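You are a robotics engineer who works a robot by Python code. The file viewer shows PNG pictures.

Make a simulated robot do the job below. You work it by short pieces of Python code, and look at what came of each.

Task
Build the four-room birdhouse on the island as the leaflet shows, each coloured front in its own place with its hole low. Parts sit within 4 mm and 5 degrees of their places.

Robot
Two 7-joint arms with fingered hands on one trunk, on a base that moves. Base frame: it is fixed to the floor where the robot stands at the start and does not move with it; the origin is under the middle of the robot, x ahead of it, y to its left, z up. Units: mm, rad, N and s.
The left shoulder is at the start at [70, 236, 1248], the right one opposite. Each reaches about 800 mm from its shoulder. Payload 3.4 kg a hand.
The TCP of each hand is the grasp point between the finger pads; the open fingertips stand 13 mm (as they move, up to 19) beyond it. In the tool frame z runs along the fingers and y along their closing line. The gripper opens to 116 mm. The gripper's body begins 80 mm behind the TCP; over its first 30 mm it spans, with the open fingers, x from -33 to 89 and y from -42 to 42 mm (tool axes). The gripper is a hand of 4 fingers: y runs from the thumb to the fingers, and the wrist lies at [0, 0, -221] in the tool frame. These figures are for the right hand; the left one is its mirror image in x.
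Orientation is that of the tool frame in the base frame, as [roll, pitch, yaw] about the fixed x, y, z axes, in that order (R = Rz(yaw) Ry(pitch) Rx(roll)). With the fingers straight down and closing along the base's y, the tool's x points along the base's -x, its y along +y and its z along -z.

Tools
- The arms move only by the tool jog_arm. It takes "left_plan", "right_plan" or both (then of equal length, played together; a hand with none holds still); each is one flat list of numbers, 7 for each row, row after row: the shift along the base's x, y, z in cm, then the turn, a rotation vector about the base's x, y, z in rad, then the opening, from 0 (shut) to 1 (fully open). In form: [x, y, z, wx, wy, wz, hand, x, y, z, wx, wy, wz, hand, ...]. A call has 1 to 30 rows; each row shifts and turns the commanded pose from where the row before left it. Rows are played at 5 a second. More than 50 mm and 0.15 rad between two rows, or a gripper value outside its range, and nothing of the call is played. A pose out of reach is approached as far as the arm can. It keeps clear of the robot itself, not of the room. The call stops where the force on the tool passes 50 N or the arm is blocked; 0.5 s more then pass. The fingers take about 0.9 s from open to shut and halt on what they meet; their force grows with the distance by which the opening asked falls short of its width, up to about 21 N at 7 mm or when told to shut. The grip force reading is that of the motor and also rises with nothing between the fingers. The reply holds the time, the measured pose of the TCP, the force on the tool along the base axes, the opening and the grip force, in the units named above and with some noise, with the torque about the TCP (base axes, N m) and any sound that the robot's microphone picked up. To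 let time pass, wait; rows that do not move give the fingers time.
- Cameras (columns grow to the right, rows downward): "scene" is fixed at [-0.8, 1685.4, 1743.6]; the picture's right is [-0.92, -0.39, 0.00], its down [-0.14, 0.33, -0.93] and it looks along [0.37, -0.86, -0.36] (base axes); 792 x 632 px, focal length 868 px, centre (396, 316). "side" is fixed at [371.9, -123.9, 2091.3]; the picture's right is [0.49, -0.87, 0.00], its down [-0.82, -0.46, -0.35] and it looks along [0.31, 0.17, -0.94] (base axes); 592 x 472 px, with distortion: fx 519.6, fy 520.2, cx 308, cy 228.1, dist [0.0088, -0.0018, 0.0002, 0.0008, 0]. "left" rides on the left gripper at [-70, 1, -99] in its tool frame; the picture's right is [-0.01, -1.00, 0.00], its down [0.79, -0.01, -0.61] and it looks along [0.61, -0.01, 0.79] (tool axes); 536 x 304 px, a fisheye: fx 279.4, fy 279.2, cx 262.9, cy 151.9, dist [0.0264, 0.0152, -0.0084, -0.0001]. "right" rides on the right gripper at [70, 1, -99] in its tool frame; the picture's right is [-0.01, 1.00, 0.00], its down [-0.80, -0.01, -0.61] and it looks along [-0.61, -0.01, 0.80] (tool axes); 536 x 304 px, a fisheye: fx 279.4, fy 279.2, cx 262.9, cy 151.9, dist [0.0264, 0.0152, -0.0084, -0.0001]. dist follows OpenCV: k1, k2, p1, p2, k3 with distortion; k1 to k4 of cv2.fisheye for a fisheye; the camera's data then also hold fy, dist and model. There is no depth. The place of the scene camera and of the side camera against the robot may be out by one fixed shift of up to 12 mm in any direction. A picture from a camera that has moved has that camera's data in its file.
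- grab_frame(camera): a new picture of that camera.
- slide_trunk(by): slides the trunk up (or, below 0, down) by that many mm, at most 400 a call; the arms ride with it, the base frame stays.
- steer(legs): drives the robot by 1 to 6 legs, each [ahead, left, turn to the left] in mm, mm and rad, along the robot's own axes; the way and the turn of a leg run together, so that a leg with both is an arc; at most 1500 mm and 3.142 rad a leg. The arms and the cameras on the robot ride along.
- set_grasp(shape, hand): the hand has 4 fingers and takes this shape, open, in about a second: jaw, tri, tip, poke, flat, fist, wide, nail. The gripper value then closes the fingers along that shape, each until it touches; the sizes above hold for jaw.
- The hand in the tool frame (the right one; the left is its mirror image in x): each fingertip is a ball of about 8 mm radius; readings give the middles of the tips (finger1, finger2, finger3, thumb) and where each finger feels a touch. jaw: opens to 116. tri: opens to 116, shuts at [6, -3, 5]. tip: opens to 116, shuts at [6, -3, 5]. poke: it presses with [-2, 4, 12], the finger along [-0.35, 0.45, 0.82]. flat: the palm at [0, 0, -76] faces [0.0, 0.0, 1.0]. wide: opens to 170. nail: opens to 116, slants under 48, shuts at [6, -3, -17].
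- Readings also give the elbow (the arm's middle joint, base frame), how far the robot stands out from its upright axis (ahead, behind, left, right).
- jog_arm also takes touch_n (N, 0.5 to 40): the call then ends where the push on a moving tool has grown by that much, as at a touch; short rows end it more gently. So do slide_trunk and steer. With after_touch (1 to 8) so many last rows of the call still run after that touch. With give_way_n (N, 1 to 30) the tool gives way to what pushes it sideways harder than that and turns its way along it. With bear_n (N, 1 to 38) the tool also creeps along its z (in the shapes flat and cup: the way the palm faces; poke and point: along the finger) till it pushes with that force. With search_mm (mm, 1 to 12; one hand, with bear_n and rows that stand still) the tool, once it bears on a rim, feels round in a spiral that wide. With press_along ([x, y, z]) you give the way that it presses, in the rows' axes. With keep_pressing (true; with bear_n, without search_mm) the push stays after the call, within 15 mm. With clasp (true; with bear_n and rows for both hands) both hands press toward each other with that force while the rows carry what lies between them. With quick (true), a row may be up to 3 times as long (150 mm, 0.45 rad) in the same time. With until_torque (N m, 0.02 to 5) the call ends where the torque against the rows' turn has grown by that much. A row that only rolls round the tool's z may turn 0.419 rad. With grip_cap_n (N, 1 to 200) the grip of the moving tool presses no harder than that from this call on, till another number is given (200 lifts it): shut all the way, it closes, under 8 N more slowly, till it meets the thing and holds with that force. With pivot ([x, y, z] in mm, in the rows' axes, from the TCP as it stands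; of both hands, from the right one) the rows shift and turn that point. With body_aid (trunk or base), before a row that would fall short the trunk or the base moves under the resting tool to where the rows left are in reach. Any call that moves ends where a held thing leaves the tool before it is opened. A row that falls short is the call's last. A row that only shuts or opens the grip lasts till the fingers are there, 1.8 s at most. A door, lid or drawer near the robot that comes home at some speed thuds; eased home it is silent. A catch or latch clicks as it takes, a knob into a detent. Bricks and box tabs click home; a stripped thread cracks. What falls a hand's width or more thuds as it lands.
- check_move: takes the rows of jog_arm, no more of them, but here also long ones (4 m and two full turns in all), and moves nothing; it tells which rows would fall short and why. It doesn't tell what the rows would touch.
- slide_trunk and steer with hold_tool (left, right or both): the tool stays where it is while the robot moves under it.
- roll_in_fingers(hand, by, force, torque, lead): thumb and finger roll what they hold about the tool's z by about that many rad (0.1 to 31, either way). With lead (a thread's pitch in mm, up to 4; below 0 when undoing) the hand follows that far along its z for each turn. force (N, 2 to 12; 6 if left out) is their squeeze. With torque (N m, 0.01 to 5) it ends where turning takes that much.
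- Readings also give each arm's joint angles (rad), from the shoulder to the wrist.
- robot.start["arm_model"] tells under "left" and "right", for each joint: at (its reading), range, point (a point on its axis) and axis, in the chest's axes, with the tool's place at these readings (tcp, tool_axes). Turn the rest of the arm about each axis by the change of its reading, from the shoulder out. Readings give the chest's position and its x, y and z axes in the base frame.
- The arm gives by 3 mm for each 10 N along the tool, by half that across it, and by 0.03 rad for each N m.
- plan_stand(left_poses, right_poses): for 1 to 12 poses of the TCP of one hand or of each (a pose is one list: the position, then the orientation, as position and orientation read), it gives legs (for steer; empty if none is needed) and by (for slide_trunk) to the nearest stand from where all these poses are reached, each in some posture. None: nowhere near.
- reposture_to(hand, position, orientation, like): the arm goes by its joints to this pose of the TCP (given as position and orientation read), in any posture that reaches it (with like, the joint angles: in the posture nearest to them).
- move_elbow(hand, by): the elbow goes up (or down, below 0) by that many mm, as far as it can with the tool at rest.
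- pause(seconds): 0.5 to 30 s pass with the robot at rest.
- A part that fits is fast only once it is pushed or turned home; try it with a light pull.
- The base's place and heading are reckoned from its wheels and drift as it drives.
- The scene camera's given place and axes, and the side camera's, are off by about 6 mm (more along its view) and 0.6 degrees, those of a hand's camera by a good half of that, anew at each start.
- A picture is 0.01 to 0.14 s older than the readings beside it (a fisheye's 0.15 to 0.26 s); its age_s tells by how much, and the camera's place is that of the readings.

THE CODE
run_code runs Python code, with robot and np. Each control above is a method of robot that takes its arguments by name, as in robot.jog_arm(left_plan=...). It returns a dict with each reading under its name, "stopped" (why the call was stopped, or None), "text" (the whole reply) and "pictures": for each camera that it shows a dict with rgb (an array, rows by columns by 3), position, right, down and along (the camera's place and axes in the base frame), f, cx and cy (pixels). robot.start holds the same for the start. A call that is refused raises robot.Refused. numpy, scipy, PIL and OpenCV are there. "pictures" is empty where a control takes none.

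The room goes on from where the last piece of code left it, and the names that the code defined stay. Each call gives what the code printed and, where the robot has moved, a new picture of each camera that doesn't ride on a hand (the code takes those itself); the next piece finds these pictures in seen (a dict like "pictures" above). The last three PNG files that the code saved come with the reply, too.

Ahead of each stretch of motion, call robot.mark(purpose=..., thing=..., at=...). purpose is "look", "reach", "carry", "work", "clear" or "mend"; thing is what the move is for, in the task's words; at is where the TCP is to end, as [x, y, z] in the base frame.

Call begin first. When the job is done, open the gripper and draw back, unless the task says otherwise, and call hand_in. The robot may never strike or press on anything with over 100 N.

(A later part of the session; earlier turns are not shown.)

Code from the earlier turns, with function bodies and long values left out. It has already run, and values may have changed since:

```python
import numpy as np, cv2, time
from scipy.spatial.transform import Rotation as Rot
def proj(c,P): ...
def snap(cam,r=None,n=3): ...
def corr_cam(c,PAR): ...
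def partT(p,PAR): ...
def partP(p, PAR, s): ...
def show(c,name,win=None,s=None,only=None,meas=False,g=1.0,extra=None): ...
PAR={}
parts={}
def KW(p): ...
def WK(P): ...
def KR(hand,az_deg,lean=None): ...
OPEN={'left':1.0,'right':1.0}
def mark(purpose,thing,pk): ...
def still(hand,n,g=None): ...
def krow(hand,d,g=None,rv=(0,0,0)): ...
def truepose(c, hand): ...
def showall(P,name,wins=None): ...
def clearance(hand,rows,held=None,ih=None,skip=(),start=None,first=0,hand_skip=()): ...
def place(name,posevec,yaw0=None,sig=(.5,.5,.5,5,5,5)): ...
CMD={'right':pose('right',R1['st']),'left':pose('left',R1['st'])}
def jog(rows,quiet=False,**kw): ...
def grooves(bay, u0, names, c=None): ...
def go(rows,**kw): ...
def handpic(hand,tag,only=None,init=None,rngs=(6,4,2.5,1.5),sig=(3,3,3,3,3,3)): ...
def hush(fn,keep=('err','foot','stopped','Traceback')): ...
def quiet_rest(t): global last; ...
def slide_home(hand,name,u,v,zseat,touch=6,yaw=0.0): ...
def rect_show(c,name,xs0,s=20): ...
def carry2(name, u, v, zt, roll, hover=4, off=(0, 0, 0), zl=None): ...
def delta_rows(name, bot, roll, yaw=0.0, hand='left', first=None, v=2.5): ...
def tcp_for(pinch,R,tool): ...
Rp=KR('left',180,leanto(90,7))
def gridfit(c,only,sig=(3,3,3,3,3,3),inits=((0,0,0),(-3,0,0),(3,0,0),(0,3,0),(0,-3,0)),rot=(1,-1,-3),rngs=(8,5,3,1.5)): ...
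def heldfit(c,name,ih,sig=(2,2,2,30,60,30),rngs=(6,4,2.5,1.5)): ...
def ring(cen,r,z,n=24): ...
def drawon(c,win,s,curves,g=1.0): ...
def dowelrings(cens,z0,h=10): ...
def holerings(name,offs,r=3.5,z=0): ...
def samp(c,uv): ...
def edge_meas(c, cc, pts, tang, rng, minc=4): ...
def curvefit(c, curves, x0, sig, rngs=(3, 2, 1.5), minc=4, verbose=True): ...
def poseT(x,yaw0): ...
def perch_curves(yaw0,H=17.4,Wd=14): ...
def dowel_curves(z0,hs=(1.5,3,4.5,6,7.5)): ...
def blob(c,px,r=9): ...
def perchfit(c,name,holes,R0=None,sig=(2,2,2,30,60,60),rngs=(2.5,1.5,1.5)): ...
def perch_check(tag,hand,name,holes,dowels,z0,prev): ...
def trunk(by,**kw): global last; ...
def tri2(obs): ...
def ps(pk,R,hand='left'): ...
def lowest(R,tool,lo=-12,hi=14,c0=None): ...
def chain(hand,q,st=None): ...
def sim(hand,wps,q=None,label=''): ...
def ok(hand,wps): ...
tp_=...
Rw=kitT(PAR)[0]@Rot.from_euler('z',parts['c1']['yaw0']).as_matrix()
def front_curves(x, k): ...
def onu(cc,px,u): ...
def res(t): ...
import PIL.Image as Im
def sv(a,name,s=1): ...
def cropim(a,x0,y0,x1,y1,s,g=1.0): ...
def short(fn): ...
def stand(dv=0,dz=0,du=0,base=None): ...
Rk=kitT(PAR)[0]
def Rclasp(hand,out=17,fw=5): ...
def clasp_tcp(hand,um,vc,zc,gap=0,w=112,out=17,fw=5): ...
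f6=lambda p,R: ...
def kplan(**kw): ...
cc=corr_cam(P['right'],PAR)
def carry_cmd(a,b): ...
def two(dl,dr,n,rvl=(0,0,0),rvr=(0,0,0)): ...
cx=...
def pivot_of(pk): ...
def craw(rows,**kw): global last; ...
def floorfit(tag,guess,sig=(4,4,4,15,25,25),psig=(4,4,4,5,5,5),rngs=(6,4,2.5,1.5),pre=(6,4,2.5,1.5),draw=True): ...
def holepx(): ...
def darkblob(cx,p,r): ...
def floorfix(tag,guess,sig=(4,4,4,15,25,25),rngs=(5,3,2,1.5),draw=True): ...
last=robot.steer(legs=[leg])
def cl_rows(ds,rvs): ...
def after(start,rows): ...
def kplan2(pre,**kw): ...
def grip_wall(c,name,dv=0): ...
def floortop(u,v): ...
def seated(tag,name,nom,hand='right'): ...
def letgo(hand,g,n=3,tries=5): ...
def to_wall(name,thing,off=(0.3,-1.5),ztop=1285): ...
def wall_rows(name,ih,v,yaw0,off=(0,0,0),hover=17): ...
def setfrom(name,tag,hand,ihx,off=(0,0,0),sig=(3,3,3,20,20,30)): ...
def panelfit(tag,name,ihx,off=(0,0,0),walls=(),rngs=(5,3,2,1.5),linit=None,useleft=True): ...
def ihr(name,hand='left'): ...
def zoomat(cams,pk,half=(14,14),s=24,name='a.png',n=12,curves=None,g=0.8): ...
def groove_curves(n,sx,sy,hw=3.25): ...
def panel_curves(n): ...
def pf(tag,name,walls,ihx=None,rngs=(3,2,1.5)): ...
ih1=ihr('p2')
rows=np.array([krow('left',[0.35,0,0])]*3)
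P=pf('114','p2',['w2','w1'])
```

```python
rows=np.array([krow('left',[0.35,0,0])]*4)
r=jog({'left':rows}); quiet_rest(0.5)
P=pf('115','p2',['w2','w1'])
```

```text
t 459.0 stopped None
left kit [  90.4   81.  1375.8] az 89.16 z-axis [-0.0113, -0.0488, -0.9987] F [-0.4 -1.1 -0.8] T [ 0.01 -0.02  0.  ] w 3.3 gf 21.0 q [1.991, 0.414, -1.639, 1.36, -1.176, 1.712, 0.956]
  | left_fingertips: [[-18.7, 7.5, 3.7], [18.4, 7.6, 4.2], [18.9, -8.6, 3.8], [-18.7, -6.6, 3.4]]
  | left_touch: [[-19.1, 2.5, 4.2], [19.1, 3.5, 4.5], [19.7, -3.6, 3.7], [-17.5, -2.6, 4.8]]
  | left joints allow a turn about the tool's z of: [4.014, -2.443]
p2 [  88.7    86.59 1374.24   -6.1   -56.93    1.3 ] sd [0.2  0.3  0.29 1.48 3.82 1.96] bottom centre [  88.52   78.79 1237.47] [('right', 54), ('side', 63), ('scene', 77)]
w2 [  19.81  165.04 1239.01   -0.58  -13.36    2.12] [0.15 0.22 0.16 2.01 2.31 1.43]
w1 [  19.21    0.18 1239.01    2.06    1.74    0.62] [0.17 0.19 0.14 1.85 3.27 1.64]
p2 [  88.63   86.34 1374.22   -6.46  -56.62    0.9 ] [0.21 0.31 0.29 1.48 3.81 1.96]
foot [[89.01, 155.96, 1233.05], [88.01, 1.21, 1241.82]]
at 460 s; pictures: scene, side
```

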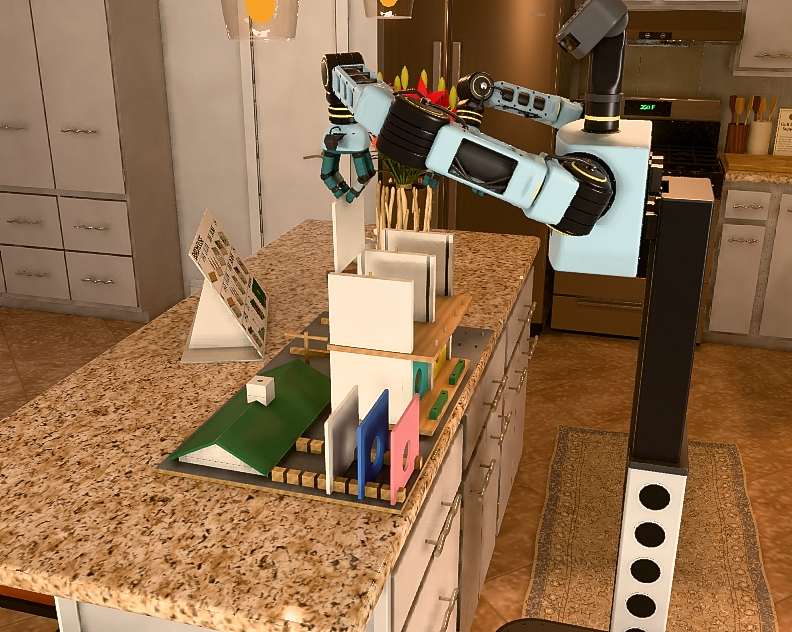

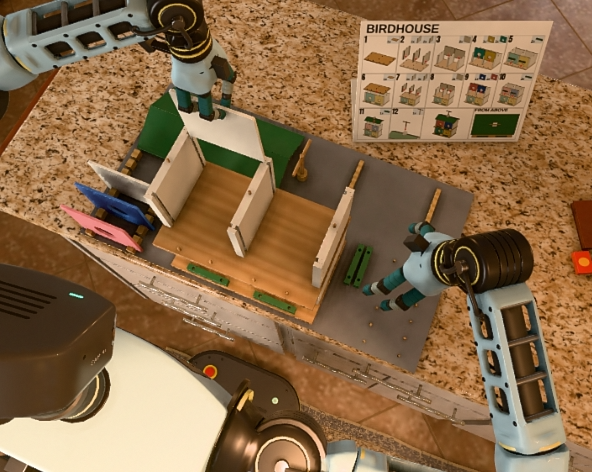

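```python
from scipy.ndimage import map_coordinates
def prof(cx,cc,pts_fn,us,zs,ch=1):
    out=[]
    for u in us:
        q=proj(cc,np.array([KW(pts_fn(u,z)) for z in zs]))
        out.append(map_coordinates(cx['flt'][...,ch].astype(float),[q[:,1],q[:,0]],order=3).mean())
    return np.array(out)
import matplotlib; matplotlib.use('Agg'); import matplotlib.pyplot as plt
cx=snap('right',n=20); cx['id']=P['right']['id']; cc=corr_cam(cx,PAR)
us=np.arange(76,104,0.25)
Rw,tw=partT(parts['w2'],PAR); Rp,tp_=partT(parts['p2'],PAR)
gw=prof(cx,cc,lambda u,z:WK(tw+Rw@[u-19.8,-8,z]),us,np.arange(-60,-25,2.))
pw=prof(cx,cc,lambda u,z:WK(tp_+Rp@[77.5,-(u-89),z]),us,np.arange(-125,-105,2.))
pw2=prof(cx,cc,lambda u,z:WK(tp_+Rp@[77.5,-(u-89),z]),us,np.arange(-136,-133,0.5))
fig,ax=plt.subplots(2,1,figsize=(12,9))
for a_,l in ((gw,'groove'),(pw,'panel high'),(pw2,'panel low')): ax[0].plot(us,a_,label=l); ax[1].plot(us,np.gradient(a_),label=l)
for a_ in ax: a_.grid(); a_.legend(); a_.set_xticks(np.arange(76,104,1))
plt.savefig('a.png',dpi=90)
zoomat(('right','side','scene'),[87.8,157,1236],half=(10,16),s=24,name='b.png',curves=groove_curves('w2',1,-1)+panel_curves('p2'))
```

```text
Traceback (most recent call last):
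  File "code238", line 8, in <module>
    import matplotlib; matplotlib.use('Agg'); import matplotlib.pyplot as plt
    ^^^^^^^^^^^^^^^^^
ModuleNotFoundError: No module named 'matplotlib'
at 460 s; pictures: none, as the robot has not moved
```

```python
def peaks(us,a,thr=0.25):
    g=np.gradient(a,us); m=np.abs(g).max(); out=[]
    for i in range(1,len(g)-1):
        if abs(g[i])>thr*m and abs(g[i])>=abs(g[i-1]) and abs(g[i])>abs(g[i+1]):
            d=0.5*(g[i-1]-g[i+1])/(g[i-1]-2*g[i]+g[i+1]); out.append((round(us[i]+d*(us[1]-us[0]),2),round(g[i],1)))
    return [(float(a),float(b)) for a,b in out]
cx=snap('right',n=20); cx['id']=P['right']['id']; cc=corr_cam(cx,PAR)
us=np.arange(76,104,0.25)
Rw,tw=partT(parts['w2'],PAR); Rp,tp_=partT(parts['p2'],PAR)
for zr in ((-60,-25),(-90,-60)):
    print('groove',zr,peaks(us,prof(cx,cc,lambda u,z:WK(tw+Rw@[u-19.8,-8,z]),us,np.arange(*zr,2.))))
for zr in ((-125,-105),(-100,-70),(-136,-133)):
    print('panel (front face at 86)',zr,peaks(us,prof(cx,cc,lambda u,z:WK(tp_+Rp@[77.5,-(u-89),z]),us,np.arange(*zr,1.))))
Rw1,tw1=partT(parts['w1'],PAR)
print('mid groove',peaks(us,prof(cx,cc,lambda u,z:WK(tw1+Rw1@[u-19.8,-8,z]),us,np.arange(-90,-20,2.))))
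zoomat(('right','side','scene'),[87.8,157,1236],half=(10,16),s=24,name='b.png',curves=groove_curves('w2',1,-1)+panel_curves('p2'))
```

```text
groove (-60, -25) [(84.13, -9.3), (91.95, 13.9), (100.32, -17.5)]
groove (-90, -60) [(78.26, -0.2), (89.47, -0.2), (98.53, -0.2)]
panel (front face at 86) (-125, -105) [(86.71, 12.2)]
panel (front face at 86) (-100, -70) [(85.62, 15.9)]
panel (front face at 86) (-136, -133) [(82.38, -10.9), (86.73, 37.5)]
mid groove [(84.55, -27.7), (90.53, 24.6), (99.54, -14.2)]
at 460 s; pictures: b.png
```

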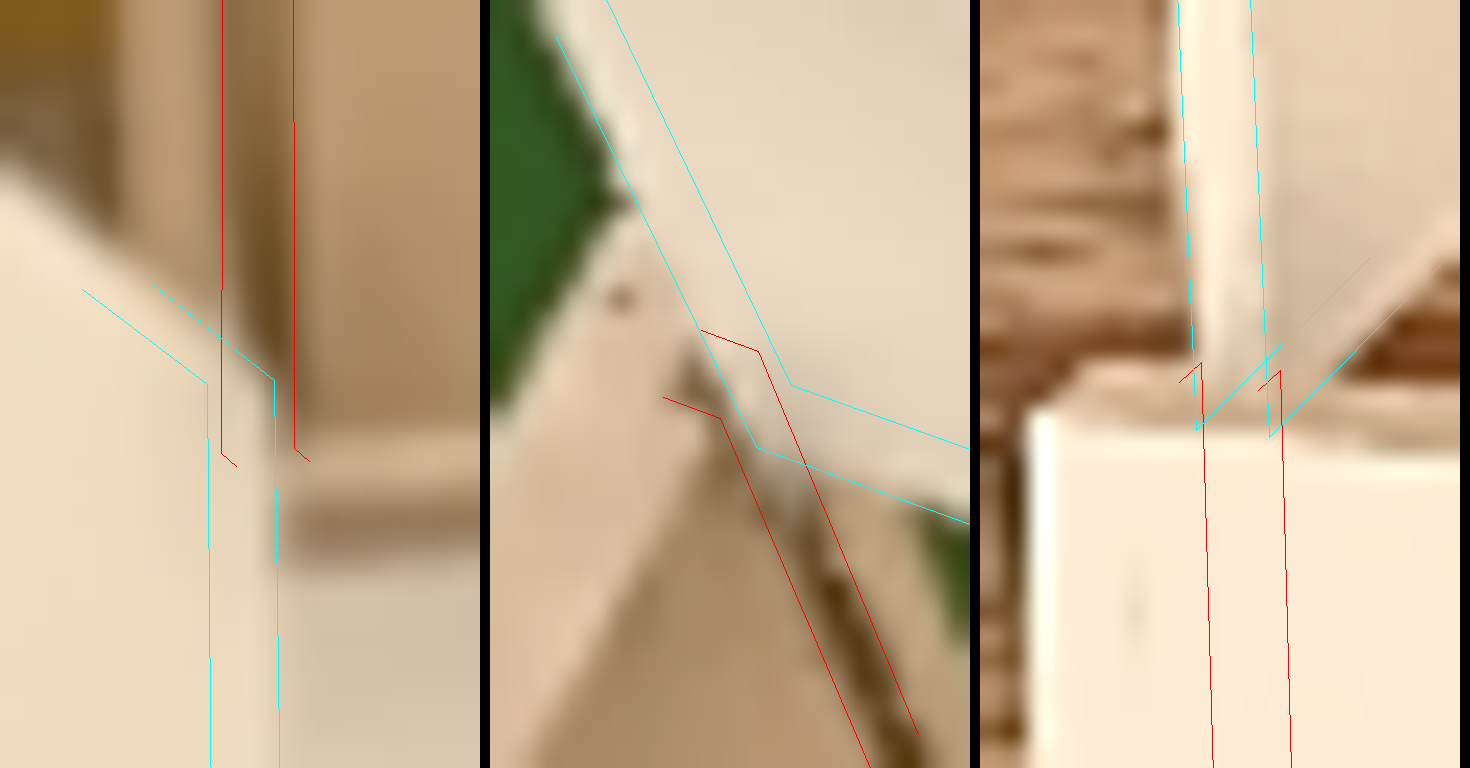

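```python
ih1=ihr('p2')
rows=np.array([krow('left',[-0.3,0.05,0])]*11)
r=jog({'left':rows}); quiet_rest(0.5)
P=pf('116','p2',['w2','w1'])
```

```text
t 462.2 stopped None
left kit [  86.24   82.5  1373.  ] az 89.10 z-axis [-0.0084, -0.0509, -0.9987] F [-0.4  0.1 -0.7] T [-0.01 -0.01 -0.02] w 2.6 gf 21.1 q [1.993, 0.424, -1.637, 1.381, -1.176, 1.709, 0.965]
  | left_fingertips: [[-18.7, 7.5, 3.7], [18.4, 7.6, 4.2], [18.9, -8.6, 3.8], [-17.4, -8.4, 4.2]]
  | left_touch: [[-19.1, 3.2, 3.8], [19.7, 3.5, 4.1], [19.5, -2.5, 3.8], [-17.6, -2.8, 3.7]]
  | left joints allow a turn about the tool's z of: [4.014, -2.443]
p2 [  85.97   87.36 1374.41   -5.95  -55.67   -2.71] sd [0.2  0.3  0.3  1.51 3.93 1.96] bottom centre [  86.35   79.74 1237.62] [('right', 53), ('side', 67), ('scene', 77)]
w2 [  19.71  163.25 1238.93   -0.04   -0.58    2.08] [0.15 0.22 0.16 1.99 2.3  1.41]
w1 [  19.19    0.19 1238.99    1.82    1.83    0.53] [0.17 0.19 0.14 1.86 3.26 1.64]
p2 [  85.84   87.01 1374.38   -6.41  -55.36   -3.38] [0.21 0.32 0.3  1.51 3.93 1.96]
foot [[86.81, 156.81, 1233.3], [85.8, 2.05, 1241.88]]
at 463 s; pictures: scene, side
```

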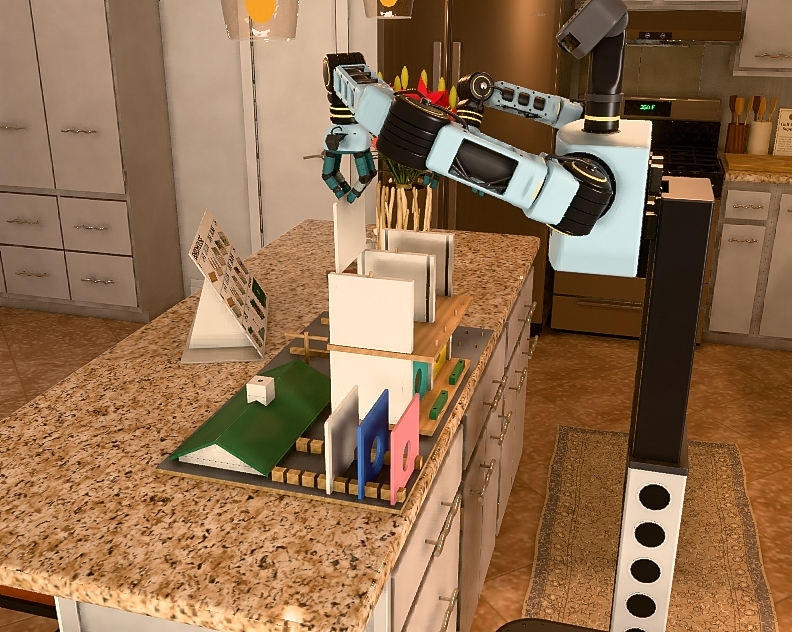

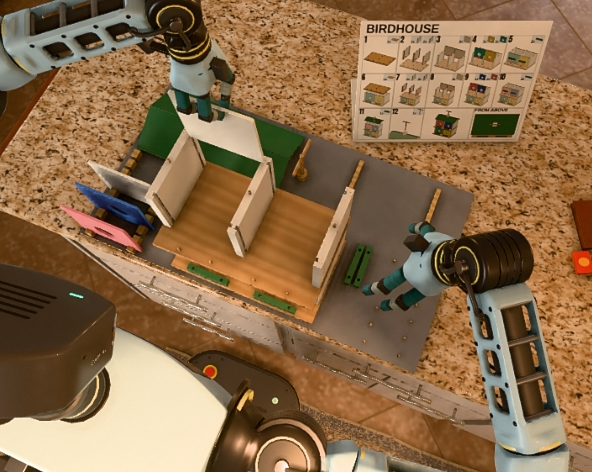

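```python
ih1=ihr('p2')
mark('carry','upper left back',[88,81.5,1236])
rows=delta_rows('p2',[86.95,81.3,1239-6],-0.035,yaw=-0.002,first=0.3,v=0.8)
print((rows[:,:3]@Rk*10).round(2).tolist(),(rows[:,3:6]@Rk).sum(0).round(4))
r=jog({'left':rows},touch_n=2.5); quiet_rest(0.5)
P=pf('117','p2',['w2','w1'])
```

```text
[[0.56, -0.44, -0.15], [0.56, -0.44, -0.15], [0.0, 0.0, -1.42], [0.0, 0.0, -1.42], [0.0, 0.0, -1.42]] [0.02  0.004 0.004]
t 464.6 stopped stopped in row 5 (left hand): the force on the tool changed by as much as was asked; the commanded pose now lies on the row's line, as far along as the tool got
left kit [  87.97   81.79 1371.6 ] az 89.27 z-axis [-0.016, -0.0348, -0.9993] F [-0.4 -0.6  1.4] T [-0.08  0.01  0.02] w 2.6 gf 21.1 q [1.99, 0.403, -1.644, 1.36, -1.18, 1.719, 0.962]
  | left_fingertips: [[-18.7, 7.5, 3.7], [18.4, 7.6, 4.2], [18.9, -8.6, 3.8], [-17.4, -8.4, 4.2]]
  | left_touch: [[-19.2, 1.9, 4.7], [19.0, 3.0, 3.5], [18.4, -2.6, 4.6], [-18.3, -2.7, 4.2]]
  | left joints allow a turn about the tool's z of: [4.014, -2.094]
  | stopped in row 5 (left hand): the force on the tool changed by as much as was asked; the commanded pose now lies on the row's line, as far along as the tool got
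p2 [  87.01   86.28 1372.24   -8.    -49.76    5.97] sd [0.2  0.29 0.29 1.47 3.83 1.94] bottom centre [  86.19   79.47 1235.42] [('right', 53), ('side', 62), ('scene', 77)]
w2 [  19.62  162.9  1238.9     0.58    0.91    1.73] [0.15 0.22 0.16 1.96 2.28 1.38]
w1 [  18.98   -1.13 1239.06    1.57    6.59    1.37] [0.17 0.19 0.14 1.85 3.24 1.64]
p2 [  86.96   85.87 1372.19   -8.73  -49.94    5.75] [0.21 0.33 0.3  1.47 3.84 1.94]
foot [[86.84, 156.43, 1231.49], [85.51, 1.63, 1239.23]]
at 465 s; pictures: scene, side
```

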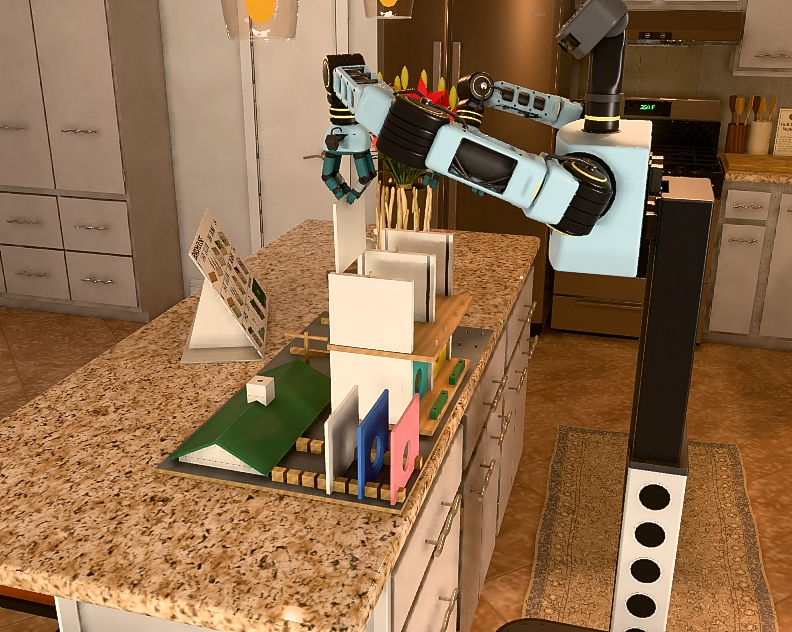

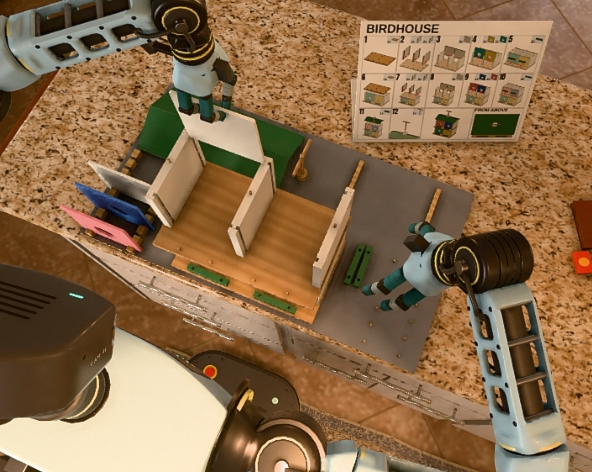

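```python
ih1=ihr('p2')
rows=np.array([krow('left',[0,0.3,2.2])]+[krow('left',[0.2,1.1,0],rv=[0,0,0.006])]*2)
r=jog({'left':rows}); quiet_rest(0.5)
P=pf('118','p2',['w2','w1'])
```

```text
t 466.0 stopped None
left kit [  88.11   84.69 1373.1 ] az 89.96 z-axis [-0.0146, -0.032, -0.9994] F [ 0.5 -0.6 -0.5] T [-0.   -0.03  0.  ] w 2.6 gf 20.7 q [1.995, 0.412, -1.644, 1.363, -1.178, 1.724, 0.97]
  | left_fingertips: [[-18.7, 7.5, 3.7], [18.4, 7.6, 4.2], [18.9, -8.6, 3.8], [-17.4, -8.4, 4.2]]
  | left_touch: [[-19.0, 3.3, 4.8], [18.9, 2.9, 4.7], [18.8, -3.4, 4.1], [-17.8, -2.7, 3.9]]
  | left joints allow a turn about the tool's z of: [4.014, -2.094]
p2 [  87.03   88.34 1373.26    4.14  -38.42   -0.43] sd [0.21 0.35 0.3  1.53 4.08 2.02] bottom centre [  87.09   83.08 1236.36] [('right', 54), ('side', 61), ('scene', 75)]
w2 [  19.67  164.48 1239.01    0.38   -9.9     1.72] [0.16 0.22 0.16 1.96 2.25 1.39]
w1 [  19.07   -0.01 1239.06    1.8     0.1     0.91] [0.17 0.19 0.14 1.84 3.19 1.54]
p2 [  87.11   89.06 1373.41    5.04  -39.84    0.04] [0.22 0.36 0.3  1.53 4.07 2.02]
foot [[86.71, 161.05, 1233.43], [87.5, 6.17, 1239.6]]
at 467 s; pictures: scene, side
```

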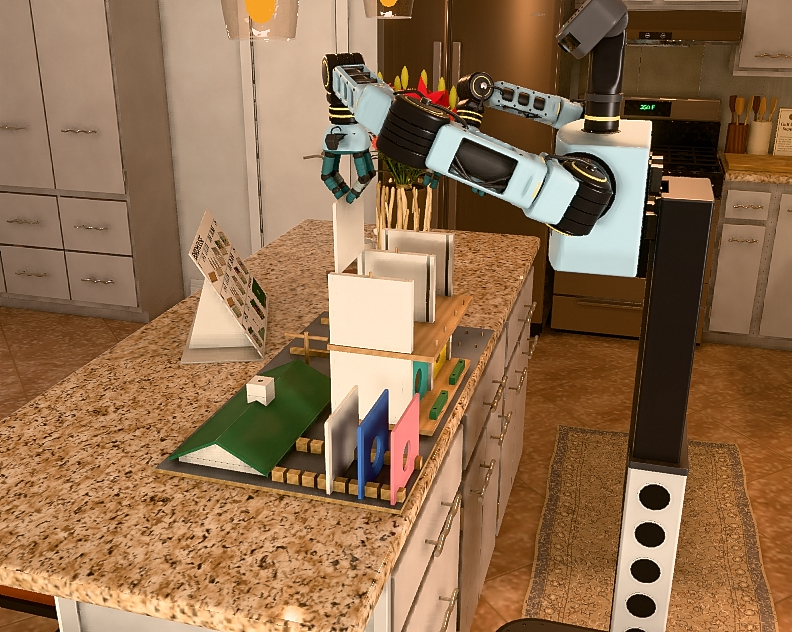

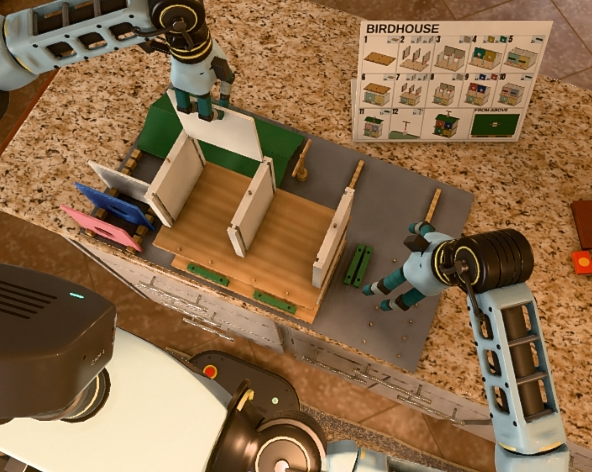

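```python
ih1=ihr('p2')
rows=np.array([krow('left',[-0.3,0,-0.5],rv=[0,0,-0.004])]+[krow('left',[0,0,-1.2])]*5)
r=jog({'left':rows},touch_n=2.5); quiet_rest(0.5)
P=pf('119','p2',['w2','w1'])
```

```text
t 468.5 stopped None
left kit [  88.54   84.94 1367.3 ] az 89.96 z-axis [-0.0146, -0.032, -0.9994] F [-0.6 -0.  -0.8] T [-0.01 -0.02  0.  ] w 2.6 gf 21.0 q [1.984, 0.414, -1.649, 1.374, -1.185, 1.71, 0.976]
  | left_fingertips: [[-18.7, 7.5, 3.7], [18.4, 7.6, 4.2], [18.9, -8.6, 3.8], [-17.4, -8.4, 4.2]]
  | left_touch: [[-18.4, 3.3, 4.1], [19.9, 3.3, 4.3], [18.8, -2.4, 3.6], [-18.7, -2.4, 3.8]]
  | left joints allow a turn about the tool's z of: [4.014, -2.094]
p2 [  87.34   88.66 1366.79    3.77  -43.91    2.2 ] sd [0.21 0.45 0.3  1.55 5.01 2.07] bottom centre [  87.03   82.65 1229.92] [('right', 52), ('side', 57), ('scene', 73)]
w2 [  19.61  163.9  1239.      0.9    -6.6     2.02] [0.16 0.22 0.16 2.01 2.29 1.4 ]
w1 [  18.98    0.08 1239.05    1.7    -1.58    0.62] [0.17 0.19 0.14 1.85 3.26 1.62]
p2 [  87.26   88.52 1366.78    3.56  -43.65    1.96] [0.22 0.46 0.31 1.56 5.01 2.07]
foot [[86.71, 159.97, 1226.53], [87.27, 5.12, 1233.29]]
at 469 s; pictures: scene, side
```

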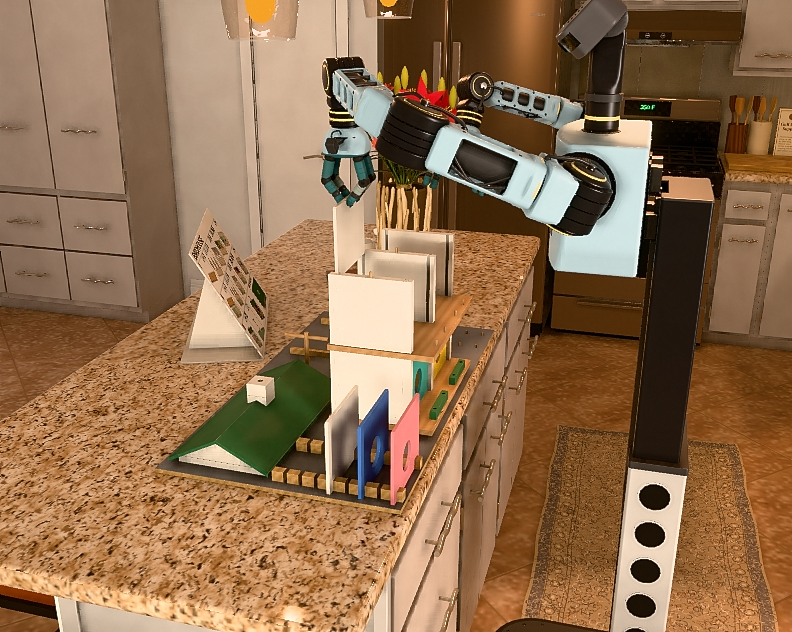

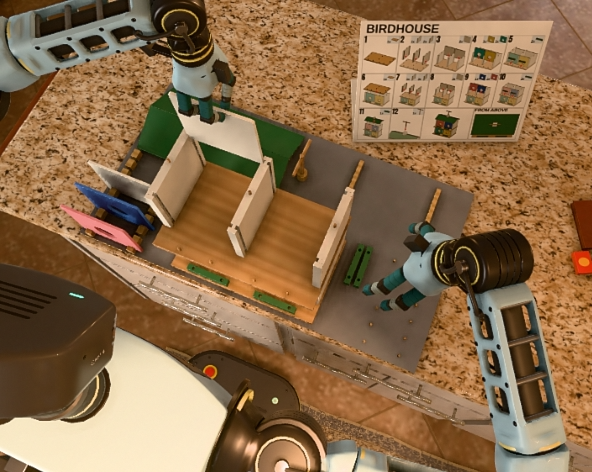

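```python
ih1=ihr('p2')
h=slide_home('left','p2',87.0,81.5,1099.2,touch=5,yaw=0.001)
quiet_rest(0.5)
P=pf('120','p2',['w2','w1'],rngs=(4,3,2,1.5))
showall(P,'p2') if False else None
show(P['side'],'a.png',win=(130,100,380,330),s=5)
```

```text
t 475.8 stopped stopped in row 17 (left hand): the force on the tool changed by as much as was asked; the commanded pose now lies on the row's line, as far along as the tool got
left kit [  87.58   78.41 1235.8 ] az 89.56 z-axis [-0.0135, 0.0081, -0.9999] F [ 0.9  0.1 -1.1] T [-0.06 -0.    0.02] w 3.2 gf 21.0 q [1.792, 0.422, -1.768, 1.508, -1.356, 1.491, 1.045]
  | left_fingertips: [[-18.7, 7.5, 3.7], [18.4, 7.6, 4.2], [18.9, -8.6, 3.8], [-17.4, -8.4, 4.2]]
  | left_touch: [[-19.6, 2.6, 4.7], [18.7, 3.1, 3.6], [19.0, -3.3, 3.7], [-18.0, -2.0, 3.8]]
  | left joints allow a turn about the tool's z of: [4.014, -1.92]
  | stopped in row 17 (left hand): the force on the tool changed by as much as was asked; the commanded pose now lies on the row's line, as far along as the tool got
foot above seat -0.67
p2 [  86.93   81.83 1236.64   -6.76   -9.79    1.18] sd [ 0.71  3.    0.83 10.46 12.18  4.71] bottom centre [  86.77   80.49 1099.65] [('right', 3), ('side', 31), ('scene', 1)]
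w2 [  19.39  162.97 1238.93    1.16   -0.84    2.29] [0.15 0.23 0.16 2.15 2.38 1.42]
w1 [  19.      0.03 1239.02    1.71   -0.56    0.37] [0.21 0.2  0.15 1.89 3.47 1.72]
p2 [  86.81   81.83 1237.     -7.92   -5.63    2.71] [ 0.72  3.    1.04 10.43 17.19  5.21]
foot [[87.05, 158.56, 1099.57], [85.83, 3.57, 1100.44]]
at 476 s; pictures: scene, side, a.png
```

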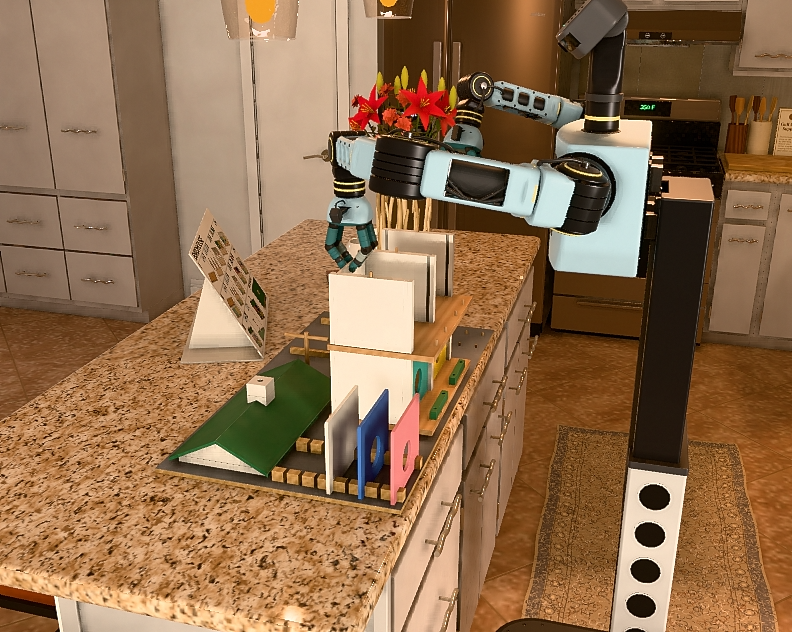

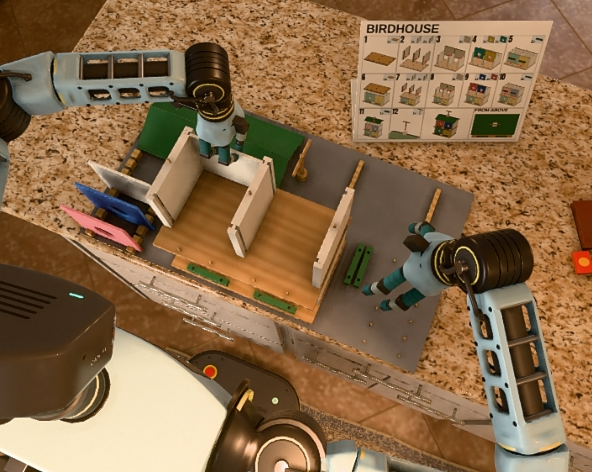

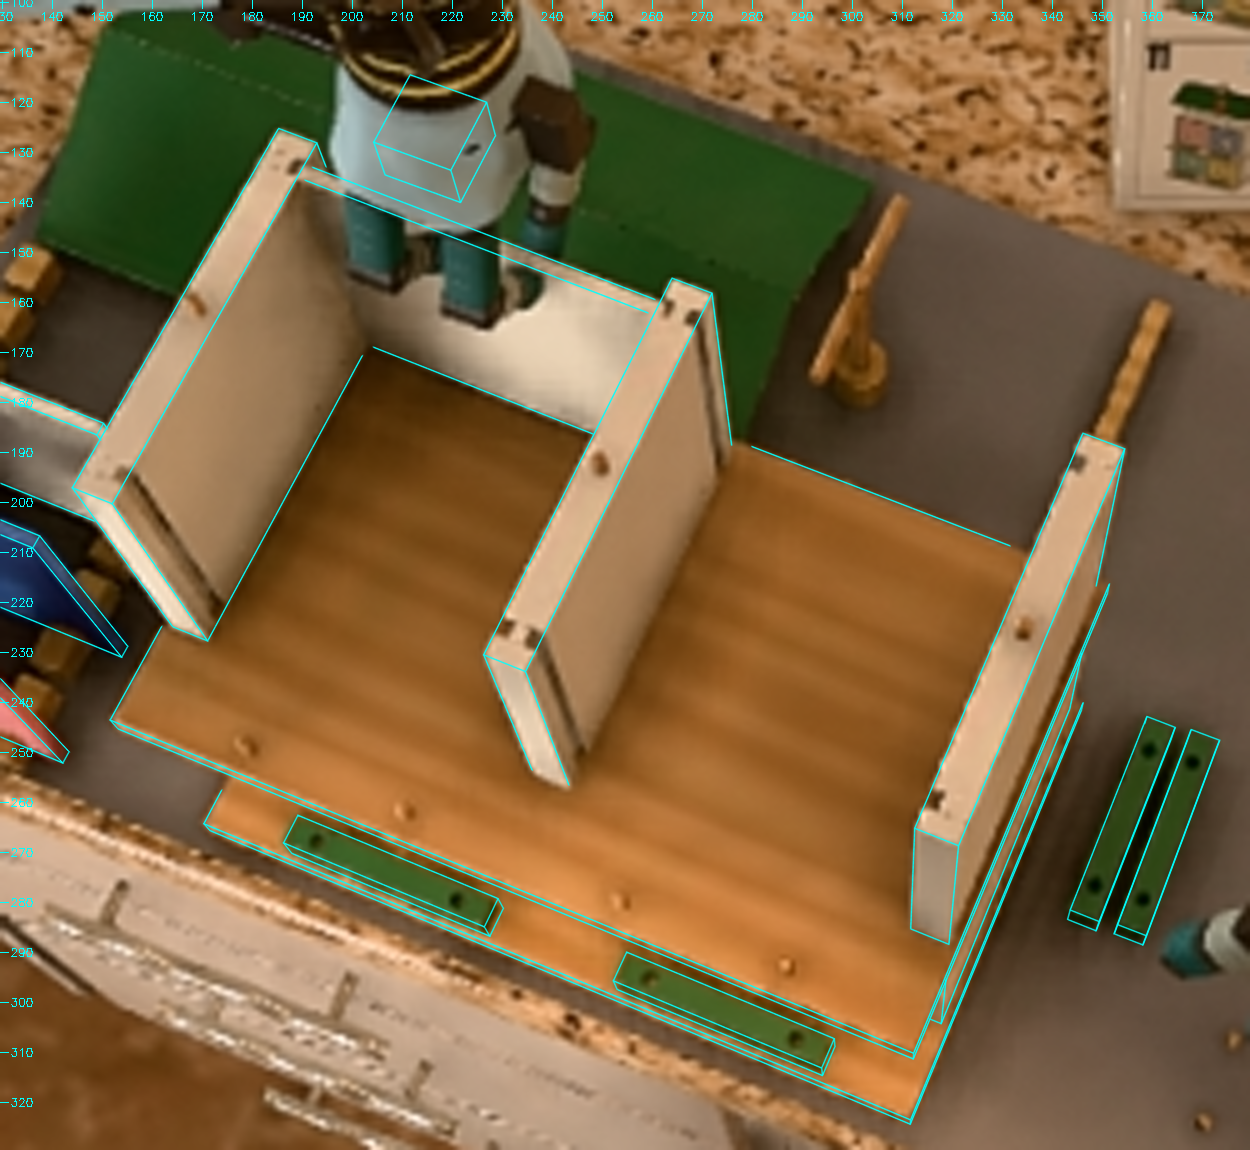

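```python
place('p2',[87.3,81.5,1236.2,0,0,0])
for n in ('w2','w1'): place(n,PAR[parts[n]['pose']].copy())
def to_panel2(name,thing,off=(3.8,-2.5),zc=1282):
    a=PAR[parts[name]['pose']]; tp=np.array([a[0]+off[0],a[1]+off[1],1081]); p0=WK(CMD['left'][0]); Rv_=KR('left',90)
    wps=[([p0[0],p0[1],zc],Rv_),([(p0[0]+tp[0])/2,270,zc],Rv_,8.5/116),([tp[0],tp[1],1135],Rv_),(tp,Rv_)]
    rows=kplan(left=wps,blend=[18,45,20])
    print(len(rows['left']),clearance('left',rows['left'],first=1,start=CMD['left']))
    mark('reach',thing,[tp[0],tp[1],1063]); return rows
mark('clear','upper left back',[88,80,1282])
letgo('left',16,n=2)
rows=to_panel2('p3','upper right back')
r=go(rows); OPEN['left']=8.5/116; quiet_rest(0.5)
c=handpic('left','121',init=PAR['pic_le108'],rngs=(8,5,3,1.5),sig=(5,5,5,5,5,5)); show(c,'a.png',s=2.5)
```

```text
released None 17.0 [[-19.0, 15.7, 3.2], [18.9, 16.7, 5.4], [19.2, -16.7, 4.6], [-18.0, -15.5, 4.0]]
12 [('hand-p3', 4.8, 11), ('hand-p2', 17.7, 1)]
t 481.2 stopped None
left kit [  21.53  328.88 1082.  ] az 89.62 z-axis [0.0096, 0.0039, -0.9999] F [-0.3 -0.2 -0.2] T [ 0.02  0.01 -0.03] w 8.6 gf 0.1 q [1.604, 1.19, -1.998, 1.864, -1.689, 1.182, 0.686]
  | left_fingertips: [[-19.3, 12.0, 4.9], [18.9, 12.1, 3.5], [19.1, -12.0, 3.5], [-18.0, -11.3, 5.2]]
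  | left joints allow a turn about the tool's z of: [3.665, -2.269]
res [('le121', 178, 0.3)]
le121 [ 0.72 -0.47 -4.33 -2.34 -2.6   1.6 ] [1.24 0.67 0.69 0.11 0.36 0.2 ]
true [  19.12  330.07 1079.08] az 89.80 [ 0.007  0.005 -1.   ] offset [-2.41  1.18 -2.92]
at 482 s; pictures: scene, side, a.png
```

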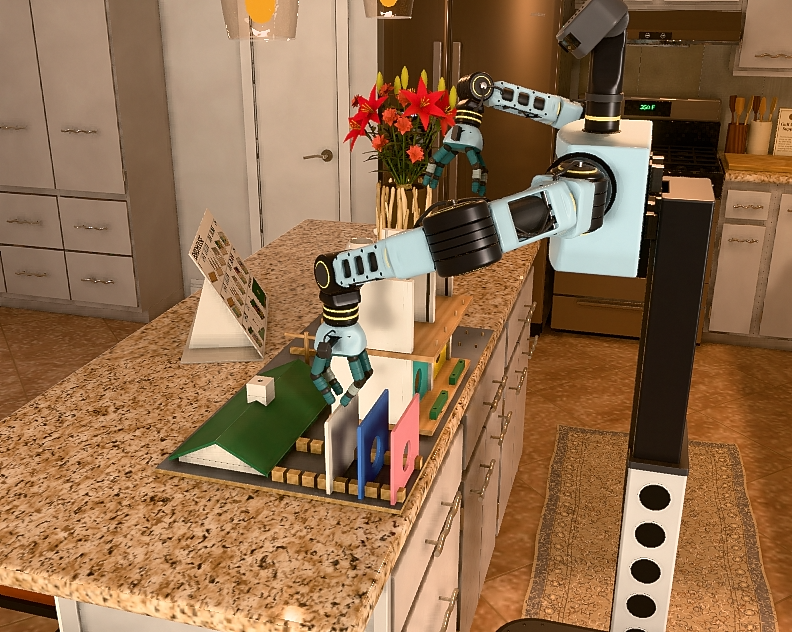

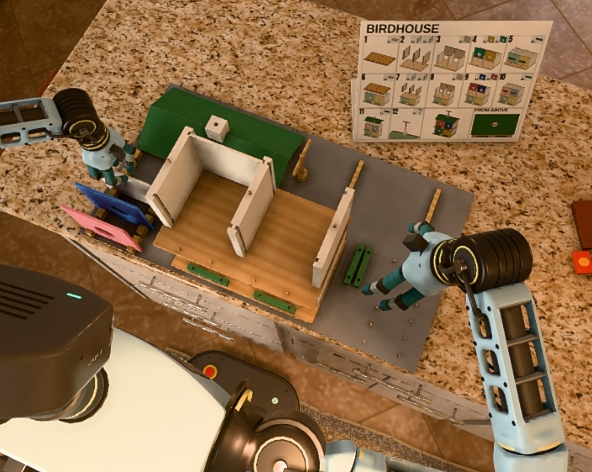

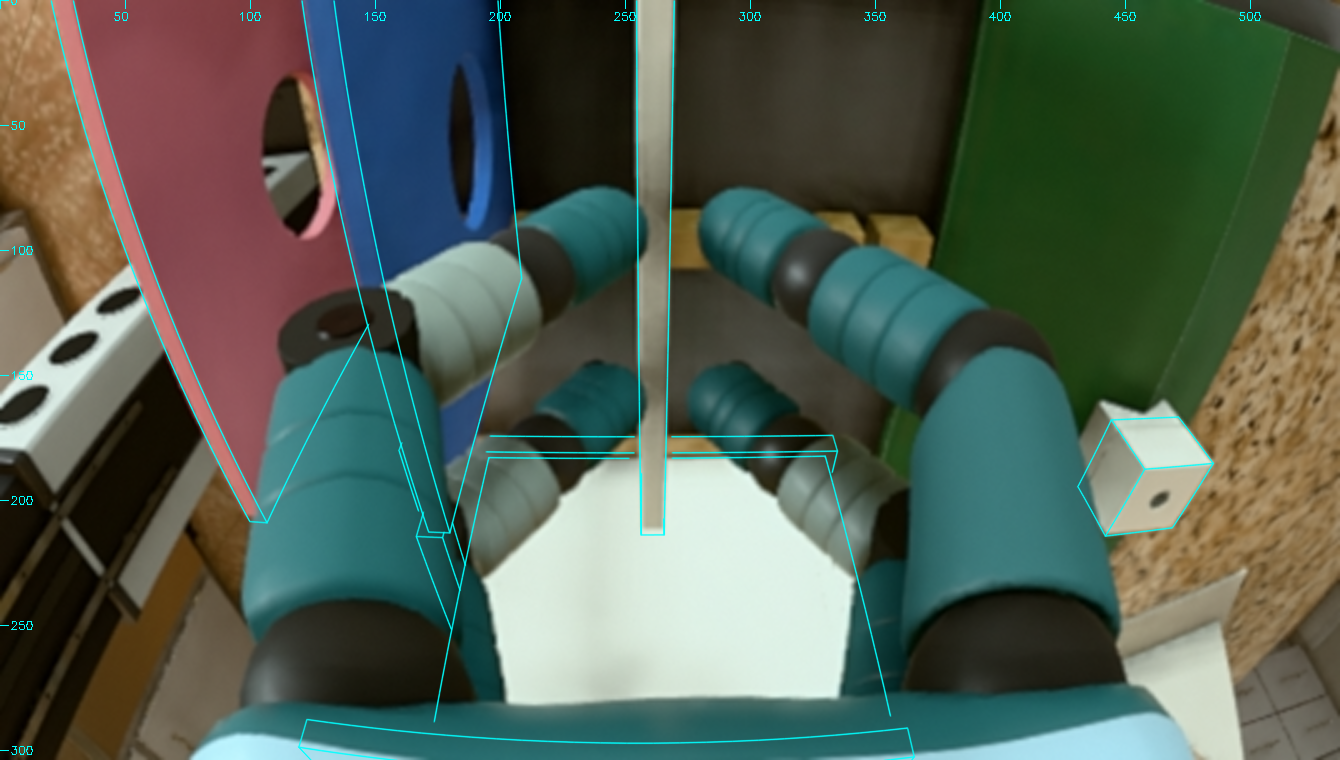

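```python
def pick2(c,name,du=-0.2):
    a=PAR[parts[name]['pose']]; p,R=truepose(c,'left'); d=np.array([a[0]+du,a[1],a[2]-1.2])-WK(p)
    rv=Rot.from_matrix(KR('left',90)@R.T).as_rotvec()@Rk
    print('d',d.round(2),rv.round(4))
    rows=np.array([krow('left',[d[0]/2,d[1]/2,0],rv=rv/2)]*2+[krow('left',[0,0,d[2]/4])]*4)
    r=jog({'left':rows},touch_n=3.5); assert r['stopped'] is None
    OPEN['left']=0; r=jog({'left':still('left',1)})
    assert last['left_grip_force']>18
pick2(c,'p3')
ih=(np.diag([-1.,1,-1]),np.array([0,1.0,-0.7]))
parts['p3']['edges']=range(12)
rows=carry2('p3',86.6,-83.6,1239.2,roll=-0.05,hover=4,off=(-3,-1,0))
```

```text
d [ -3.31   4.76 -15.89] [-0.005  0.007  0.004]
t 483.4 stopped None
left kit [  19.31  331.36 1064.3 ] az 90.02 z-axis [-0.0006, -0.005, -1.0] F [-0.   0.5 -0.1] T [-0.01  0.02 -0.03] w 8.6 gf 0.1 q [1.564, 1.183, -2.007, 1.834, -1.693, 1.141, 0.672]
  | left_fingertips: [[-19.3, 12.0, 4.9], [18.9, 12.1, 3.5], [19.1, -12.0, 3.5], [-18.0, -11.3, 5.2]]
  | left joints allow a turn about the tool's z of: [3.665, -2.269]
t 484.4 stopped None
left kit [  19.31  331.36 1064.  ] az 89.90 z-axis [-0.0006, -0.005, -1.0] F [-0.3  0.1  0.5] T [-0.02  0.02  0.  ] w 1.6 gf 20.9 q [1.564, 1.183, -2.007, 1.834, -1.693, 1.14, 0.672]
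  | left_fingertips: [[-19.2, 8.4, 4.4], [18.7, 7.8, 3.1], [19.3, -7.1, 3.8], [-17.5, -6.6, 4.0]]
  | left_touch: [[-19.3, 4.4, 4.3], [19.1, 2.9, 4.7], [18.4, -2.9, 3.9], [-18.6, -1.5, 4.2]]
  | left joints allow a turn about the tool's z of: [3.665, -2.269]
[  84.6  -77.8 1383.2] 21 [('held-w1', 5.9, 20), ('held-w0', 9.8, 20), ('held-p2', 17.9, 20), ('held-w2', 21.5, 15)]
every row is in reach
at 484 s; pictures: scene, side
```

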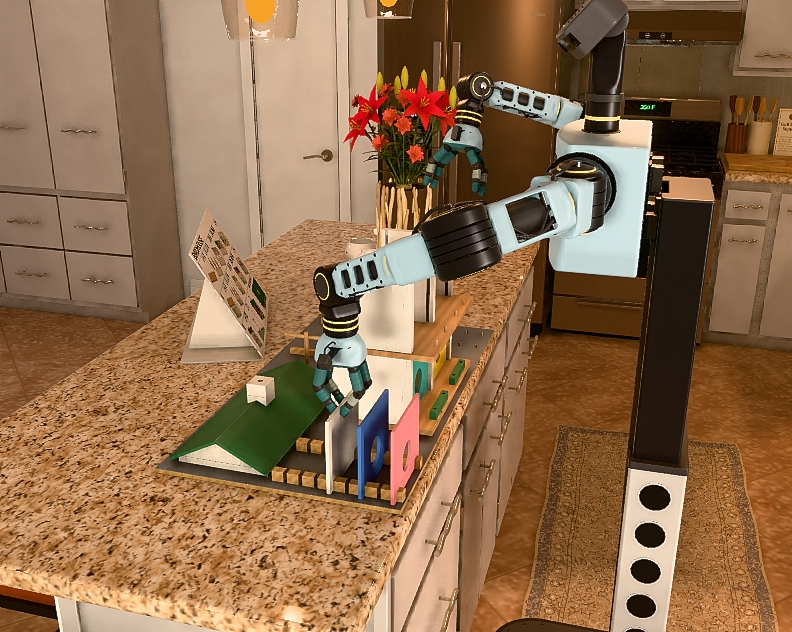

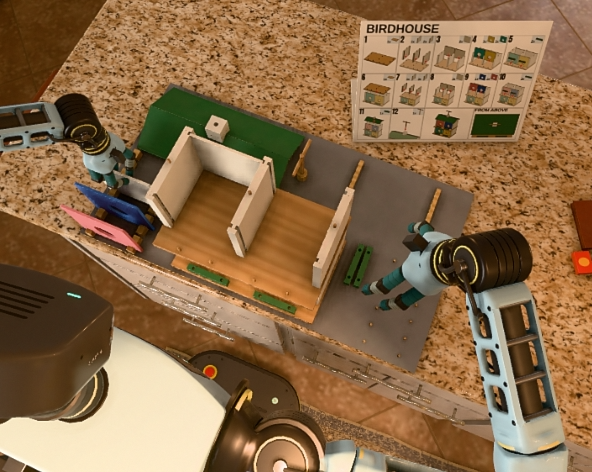

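```python
mark('carry','upper right back',[87,-81.5,1236])
r=go(rows); quiet_rest(0.5)
P=hush(lambda:panelfit('122','p3',ih,off=(-0.5,2.5,-1),walls=['w1','w0'],rngs=(6,4,3,2,1.5),useleft=False),keep=('foot','w1 [','w0 [','p3 [','guess','res'))
print(grooves(-81.5,88,['w1','w0']).round(2))
def show3(P,name):
    show(P['right'],'a.png',s=2.5)
    ims=[]
    for cam in ('side','scene'):
        cx=P[cam]; m=proj(corr_cam(cx,PAR),partP(cx['parts'][name],PAR,[0,0,-0.5]))[0]
        ims.append(show(cx,None,(int(m[0]-60),int(m[1]-60),int(m[0]+60),int(m[1]+60)),6,only=[name]))
    out=Im.new('RGB',(1440,720)); out.paste(ims[0],(0,0)); out.paste(ims[1],(720,0)); out.save('b.png')
show3(P,'p3')
```

```text
t 489.3 stopped None
left kit [  88.08  -82.54 1382.6 ] az 89.85 z-axis [0.0105, -0.048, -0.9988] F [-0.2 -0.4 -0.3] T [ 0.03  0.01 -0.01] w 1.9 gf 20.9 q [1.986, -0.173, -1.607, 0.803, -1.18, 1.726, 1.004]
  | left_fingertips: [[-19.2, 8.4, 4.4], [18.7, 7.8, 3.1], [19.3, -7.1, 3.8], [-17.5, -6.6, 4.0]]
  | left_touch: [[-18.7, 3.1, 4.3], [18.5, 2.3, 5.0], [18.3, -2.9, 4.2], [-18.6, -2.9, 4.7]]
  | left joints allow a turn about the tool's z of: [4.014, -2.094]
guess [  85.14  -78.42 1382.79   -1.43  -50.01   -9.55]
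res [('ri122', 356, 0.2)]
res [('si122', 521, 0.16)]
res [('sc122', 725, 0.3)]
res [('ri122', 436, 0.21), ('si122', 584, 0.17), ('sc122', 799, 0.29)]
p3 [  86.08  -78.68 1384.21   10.13  -44.51  -32.45] sd [0.21 0.36 0.3  1.55 3.99 1.91] bottom centre [  90.52  -84.77 1247.42] [('right', 80), ('side', 63), ('scene', 74)]
res [('ri122', 432, 0.21), ('si122', 584, 0.16), ('sc122', 799, 0.28)]
w1 [  19.05   -0.04 1238.99    1.41   -0.77    0.57] [0.25 0.21 0.16 1.9  3.64 1.72]
w0 [  18.87 -162.99 1239.75    4.28   -0.83    1.62] [0.17 0.22 0.21 1.57 2.16 1.22]
p3 [  86.12  -78.8  1384.21   10.03  -44.4   -32.37] [0.22 0.39 0.31 1.57 4.   1.92]
foot [[89.83, -7.46, 1243.95], [91.27, -162.29, 1250.88]]
[[  87.06   -5.45 1238.96]
 [  86.84 -157.2  1239.64]]
Traceback (most recent call last):
  File "code247", line 12, in <module>
    show3(P,'p3')
    ~~~~~^^^^^^^^
  File "code247", line 11, in show3
    out=Im.new('RGB',(1440,720)); out.paste(ims[0],(0,0)); out.paste(ims[1],(720,0)); out.save('b.png')
                                  ~~~~~~~~~^^^^^^^^^^^^^^
ValueError: cannot determine region size; use 4-item box
at 490 s; pictures: scene, side, a.png
```

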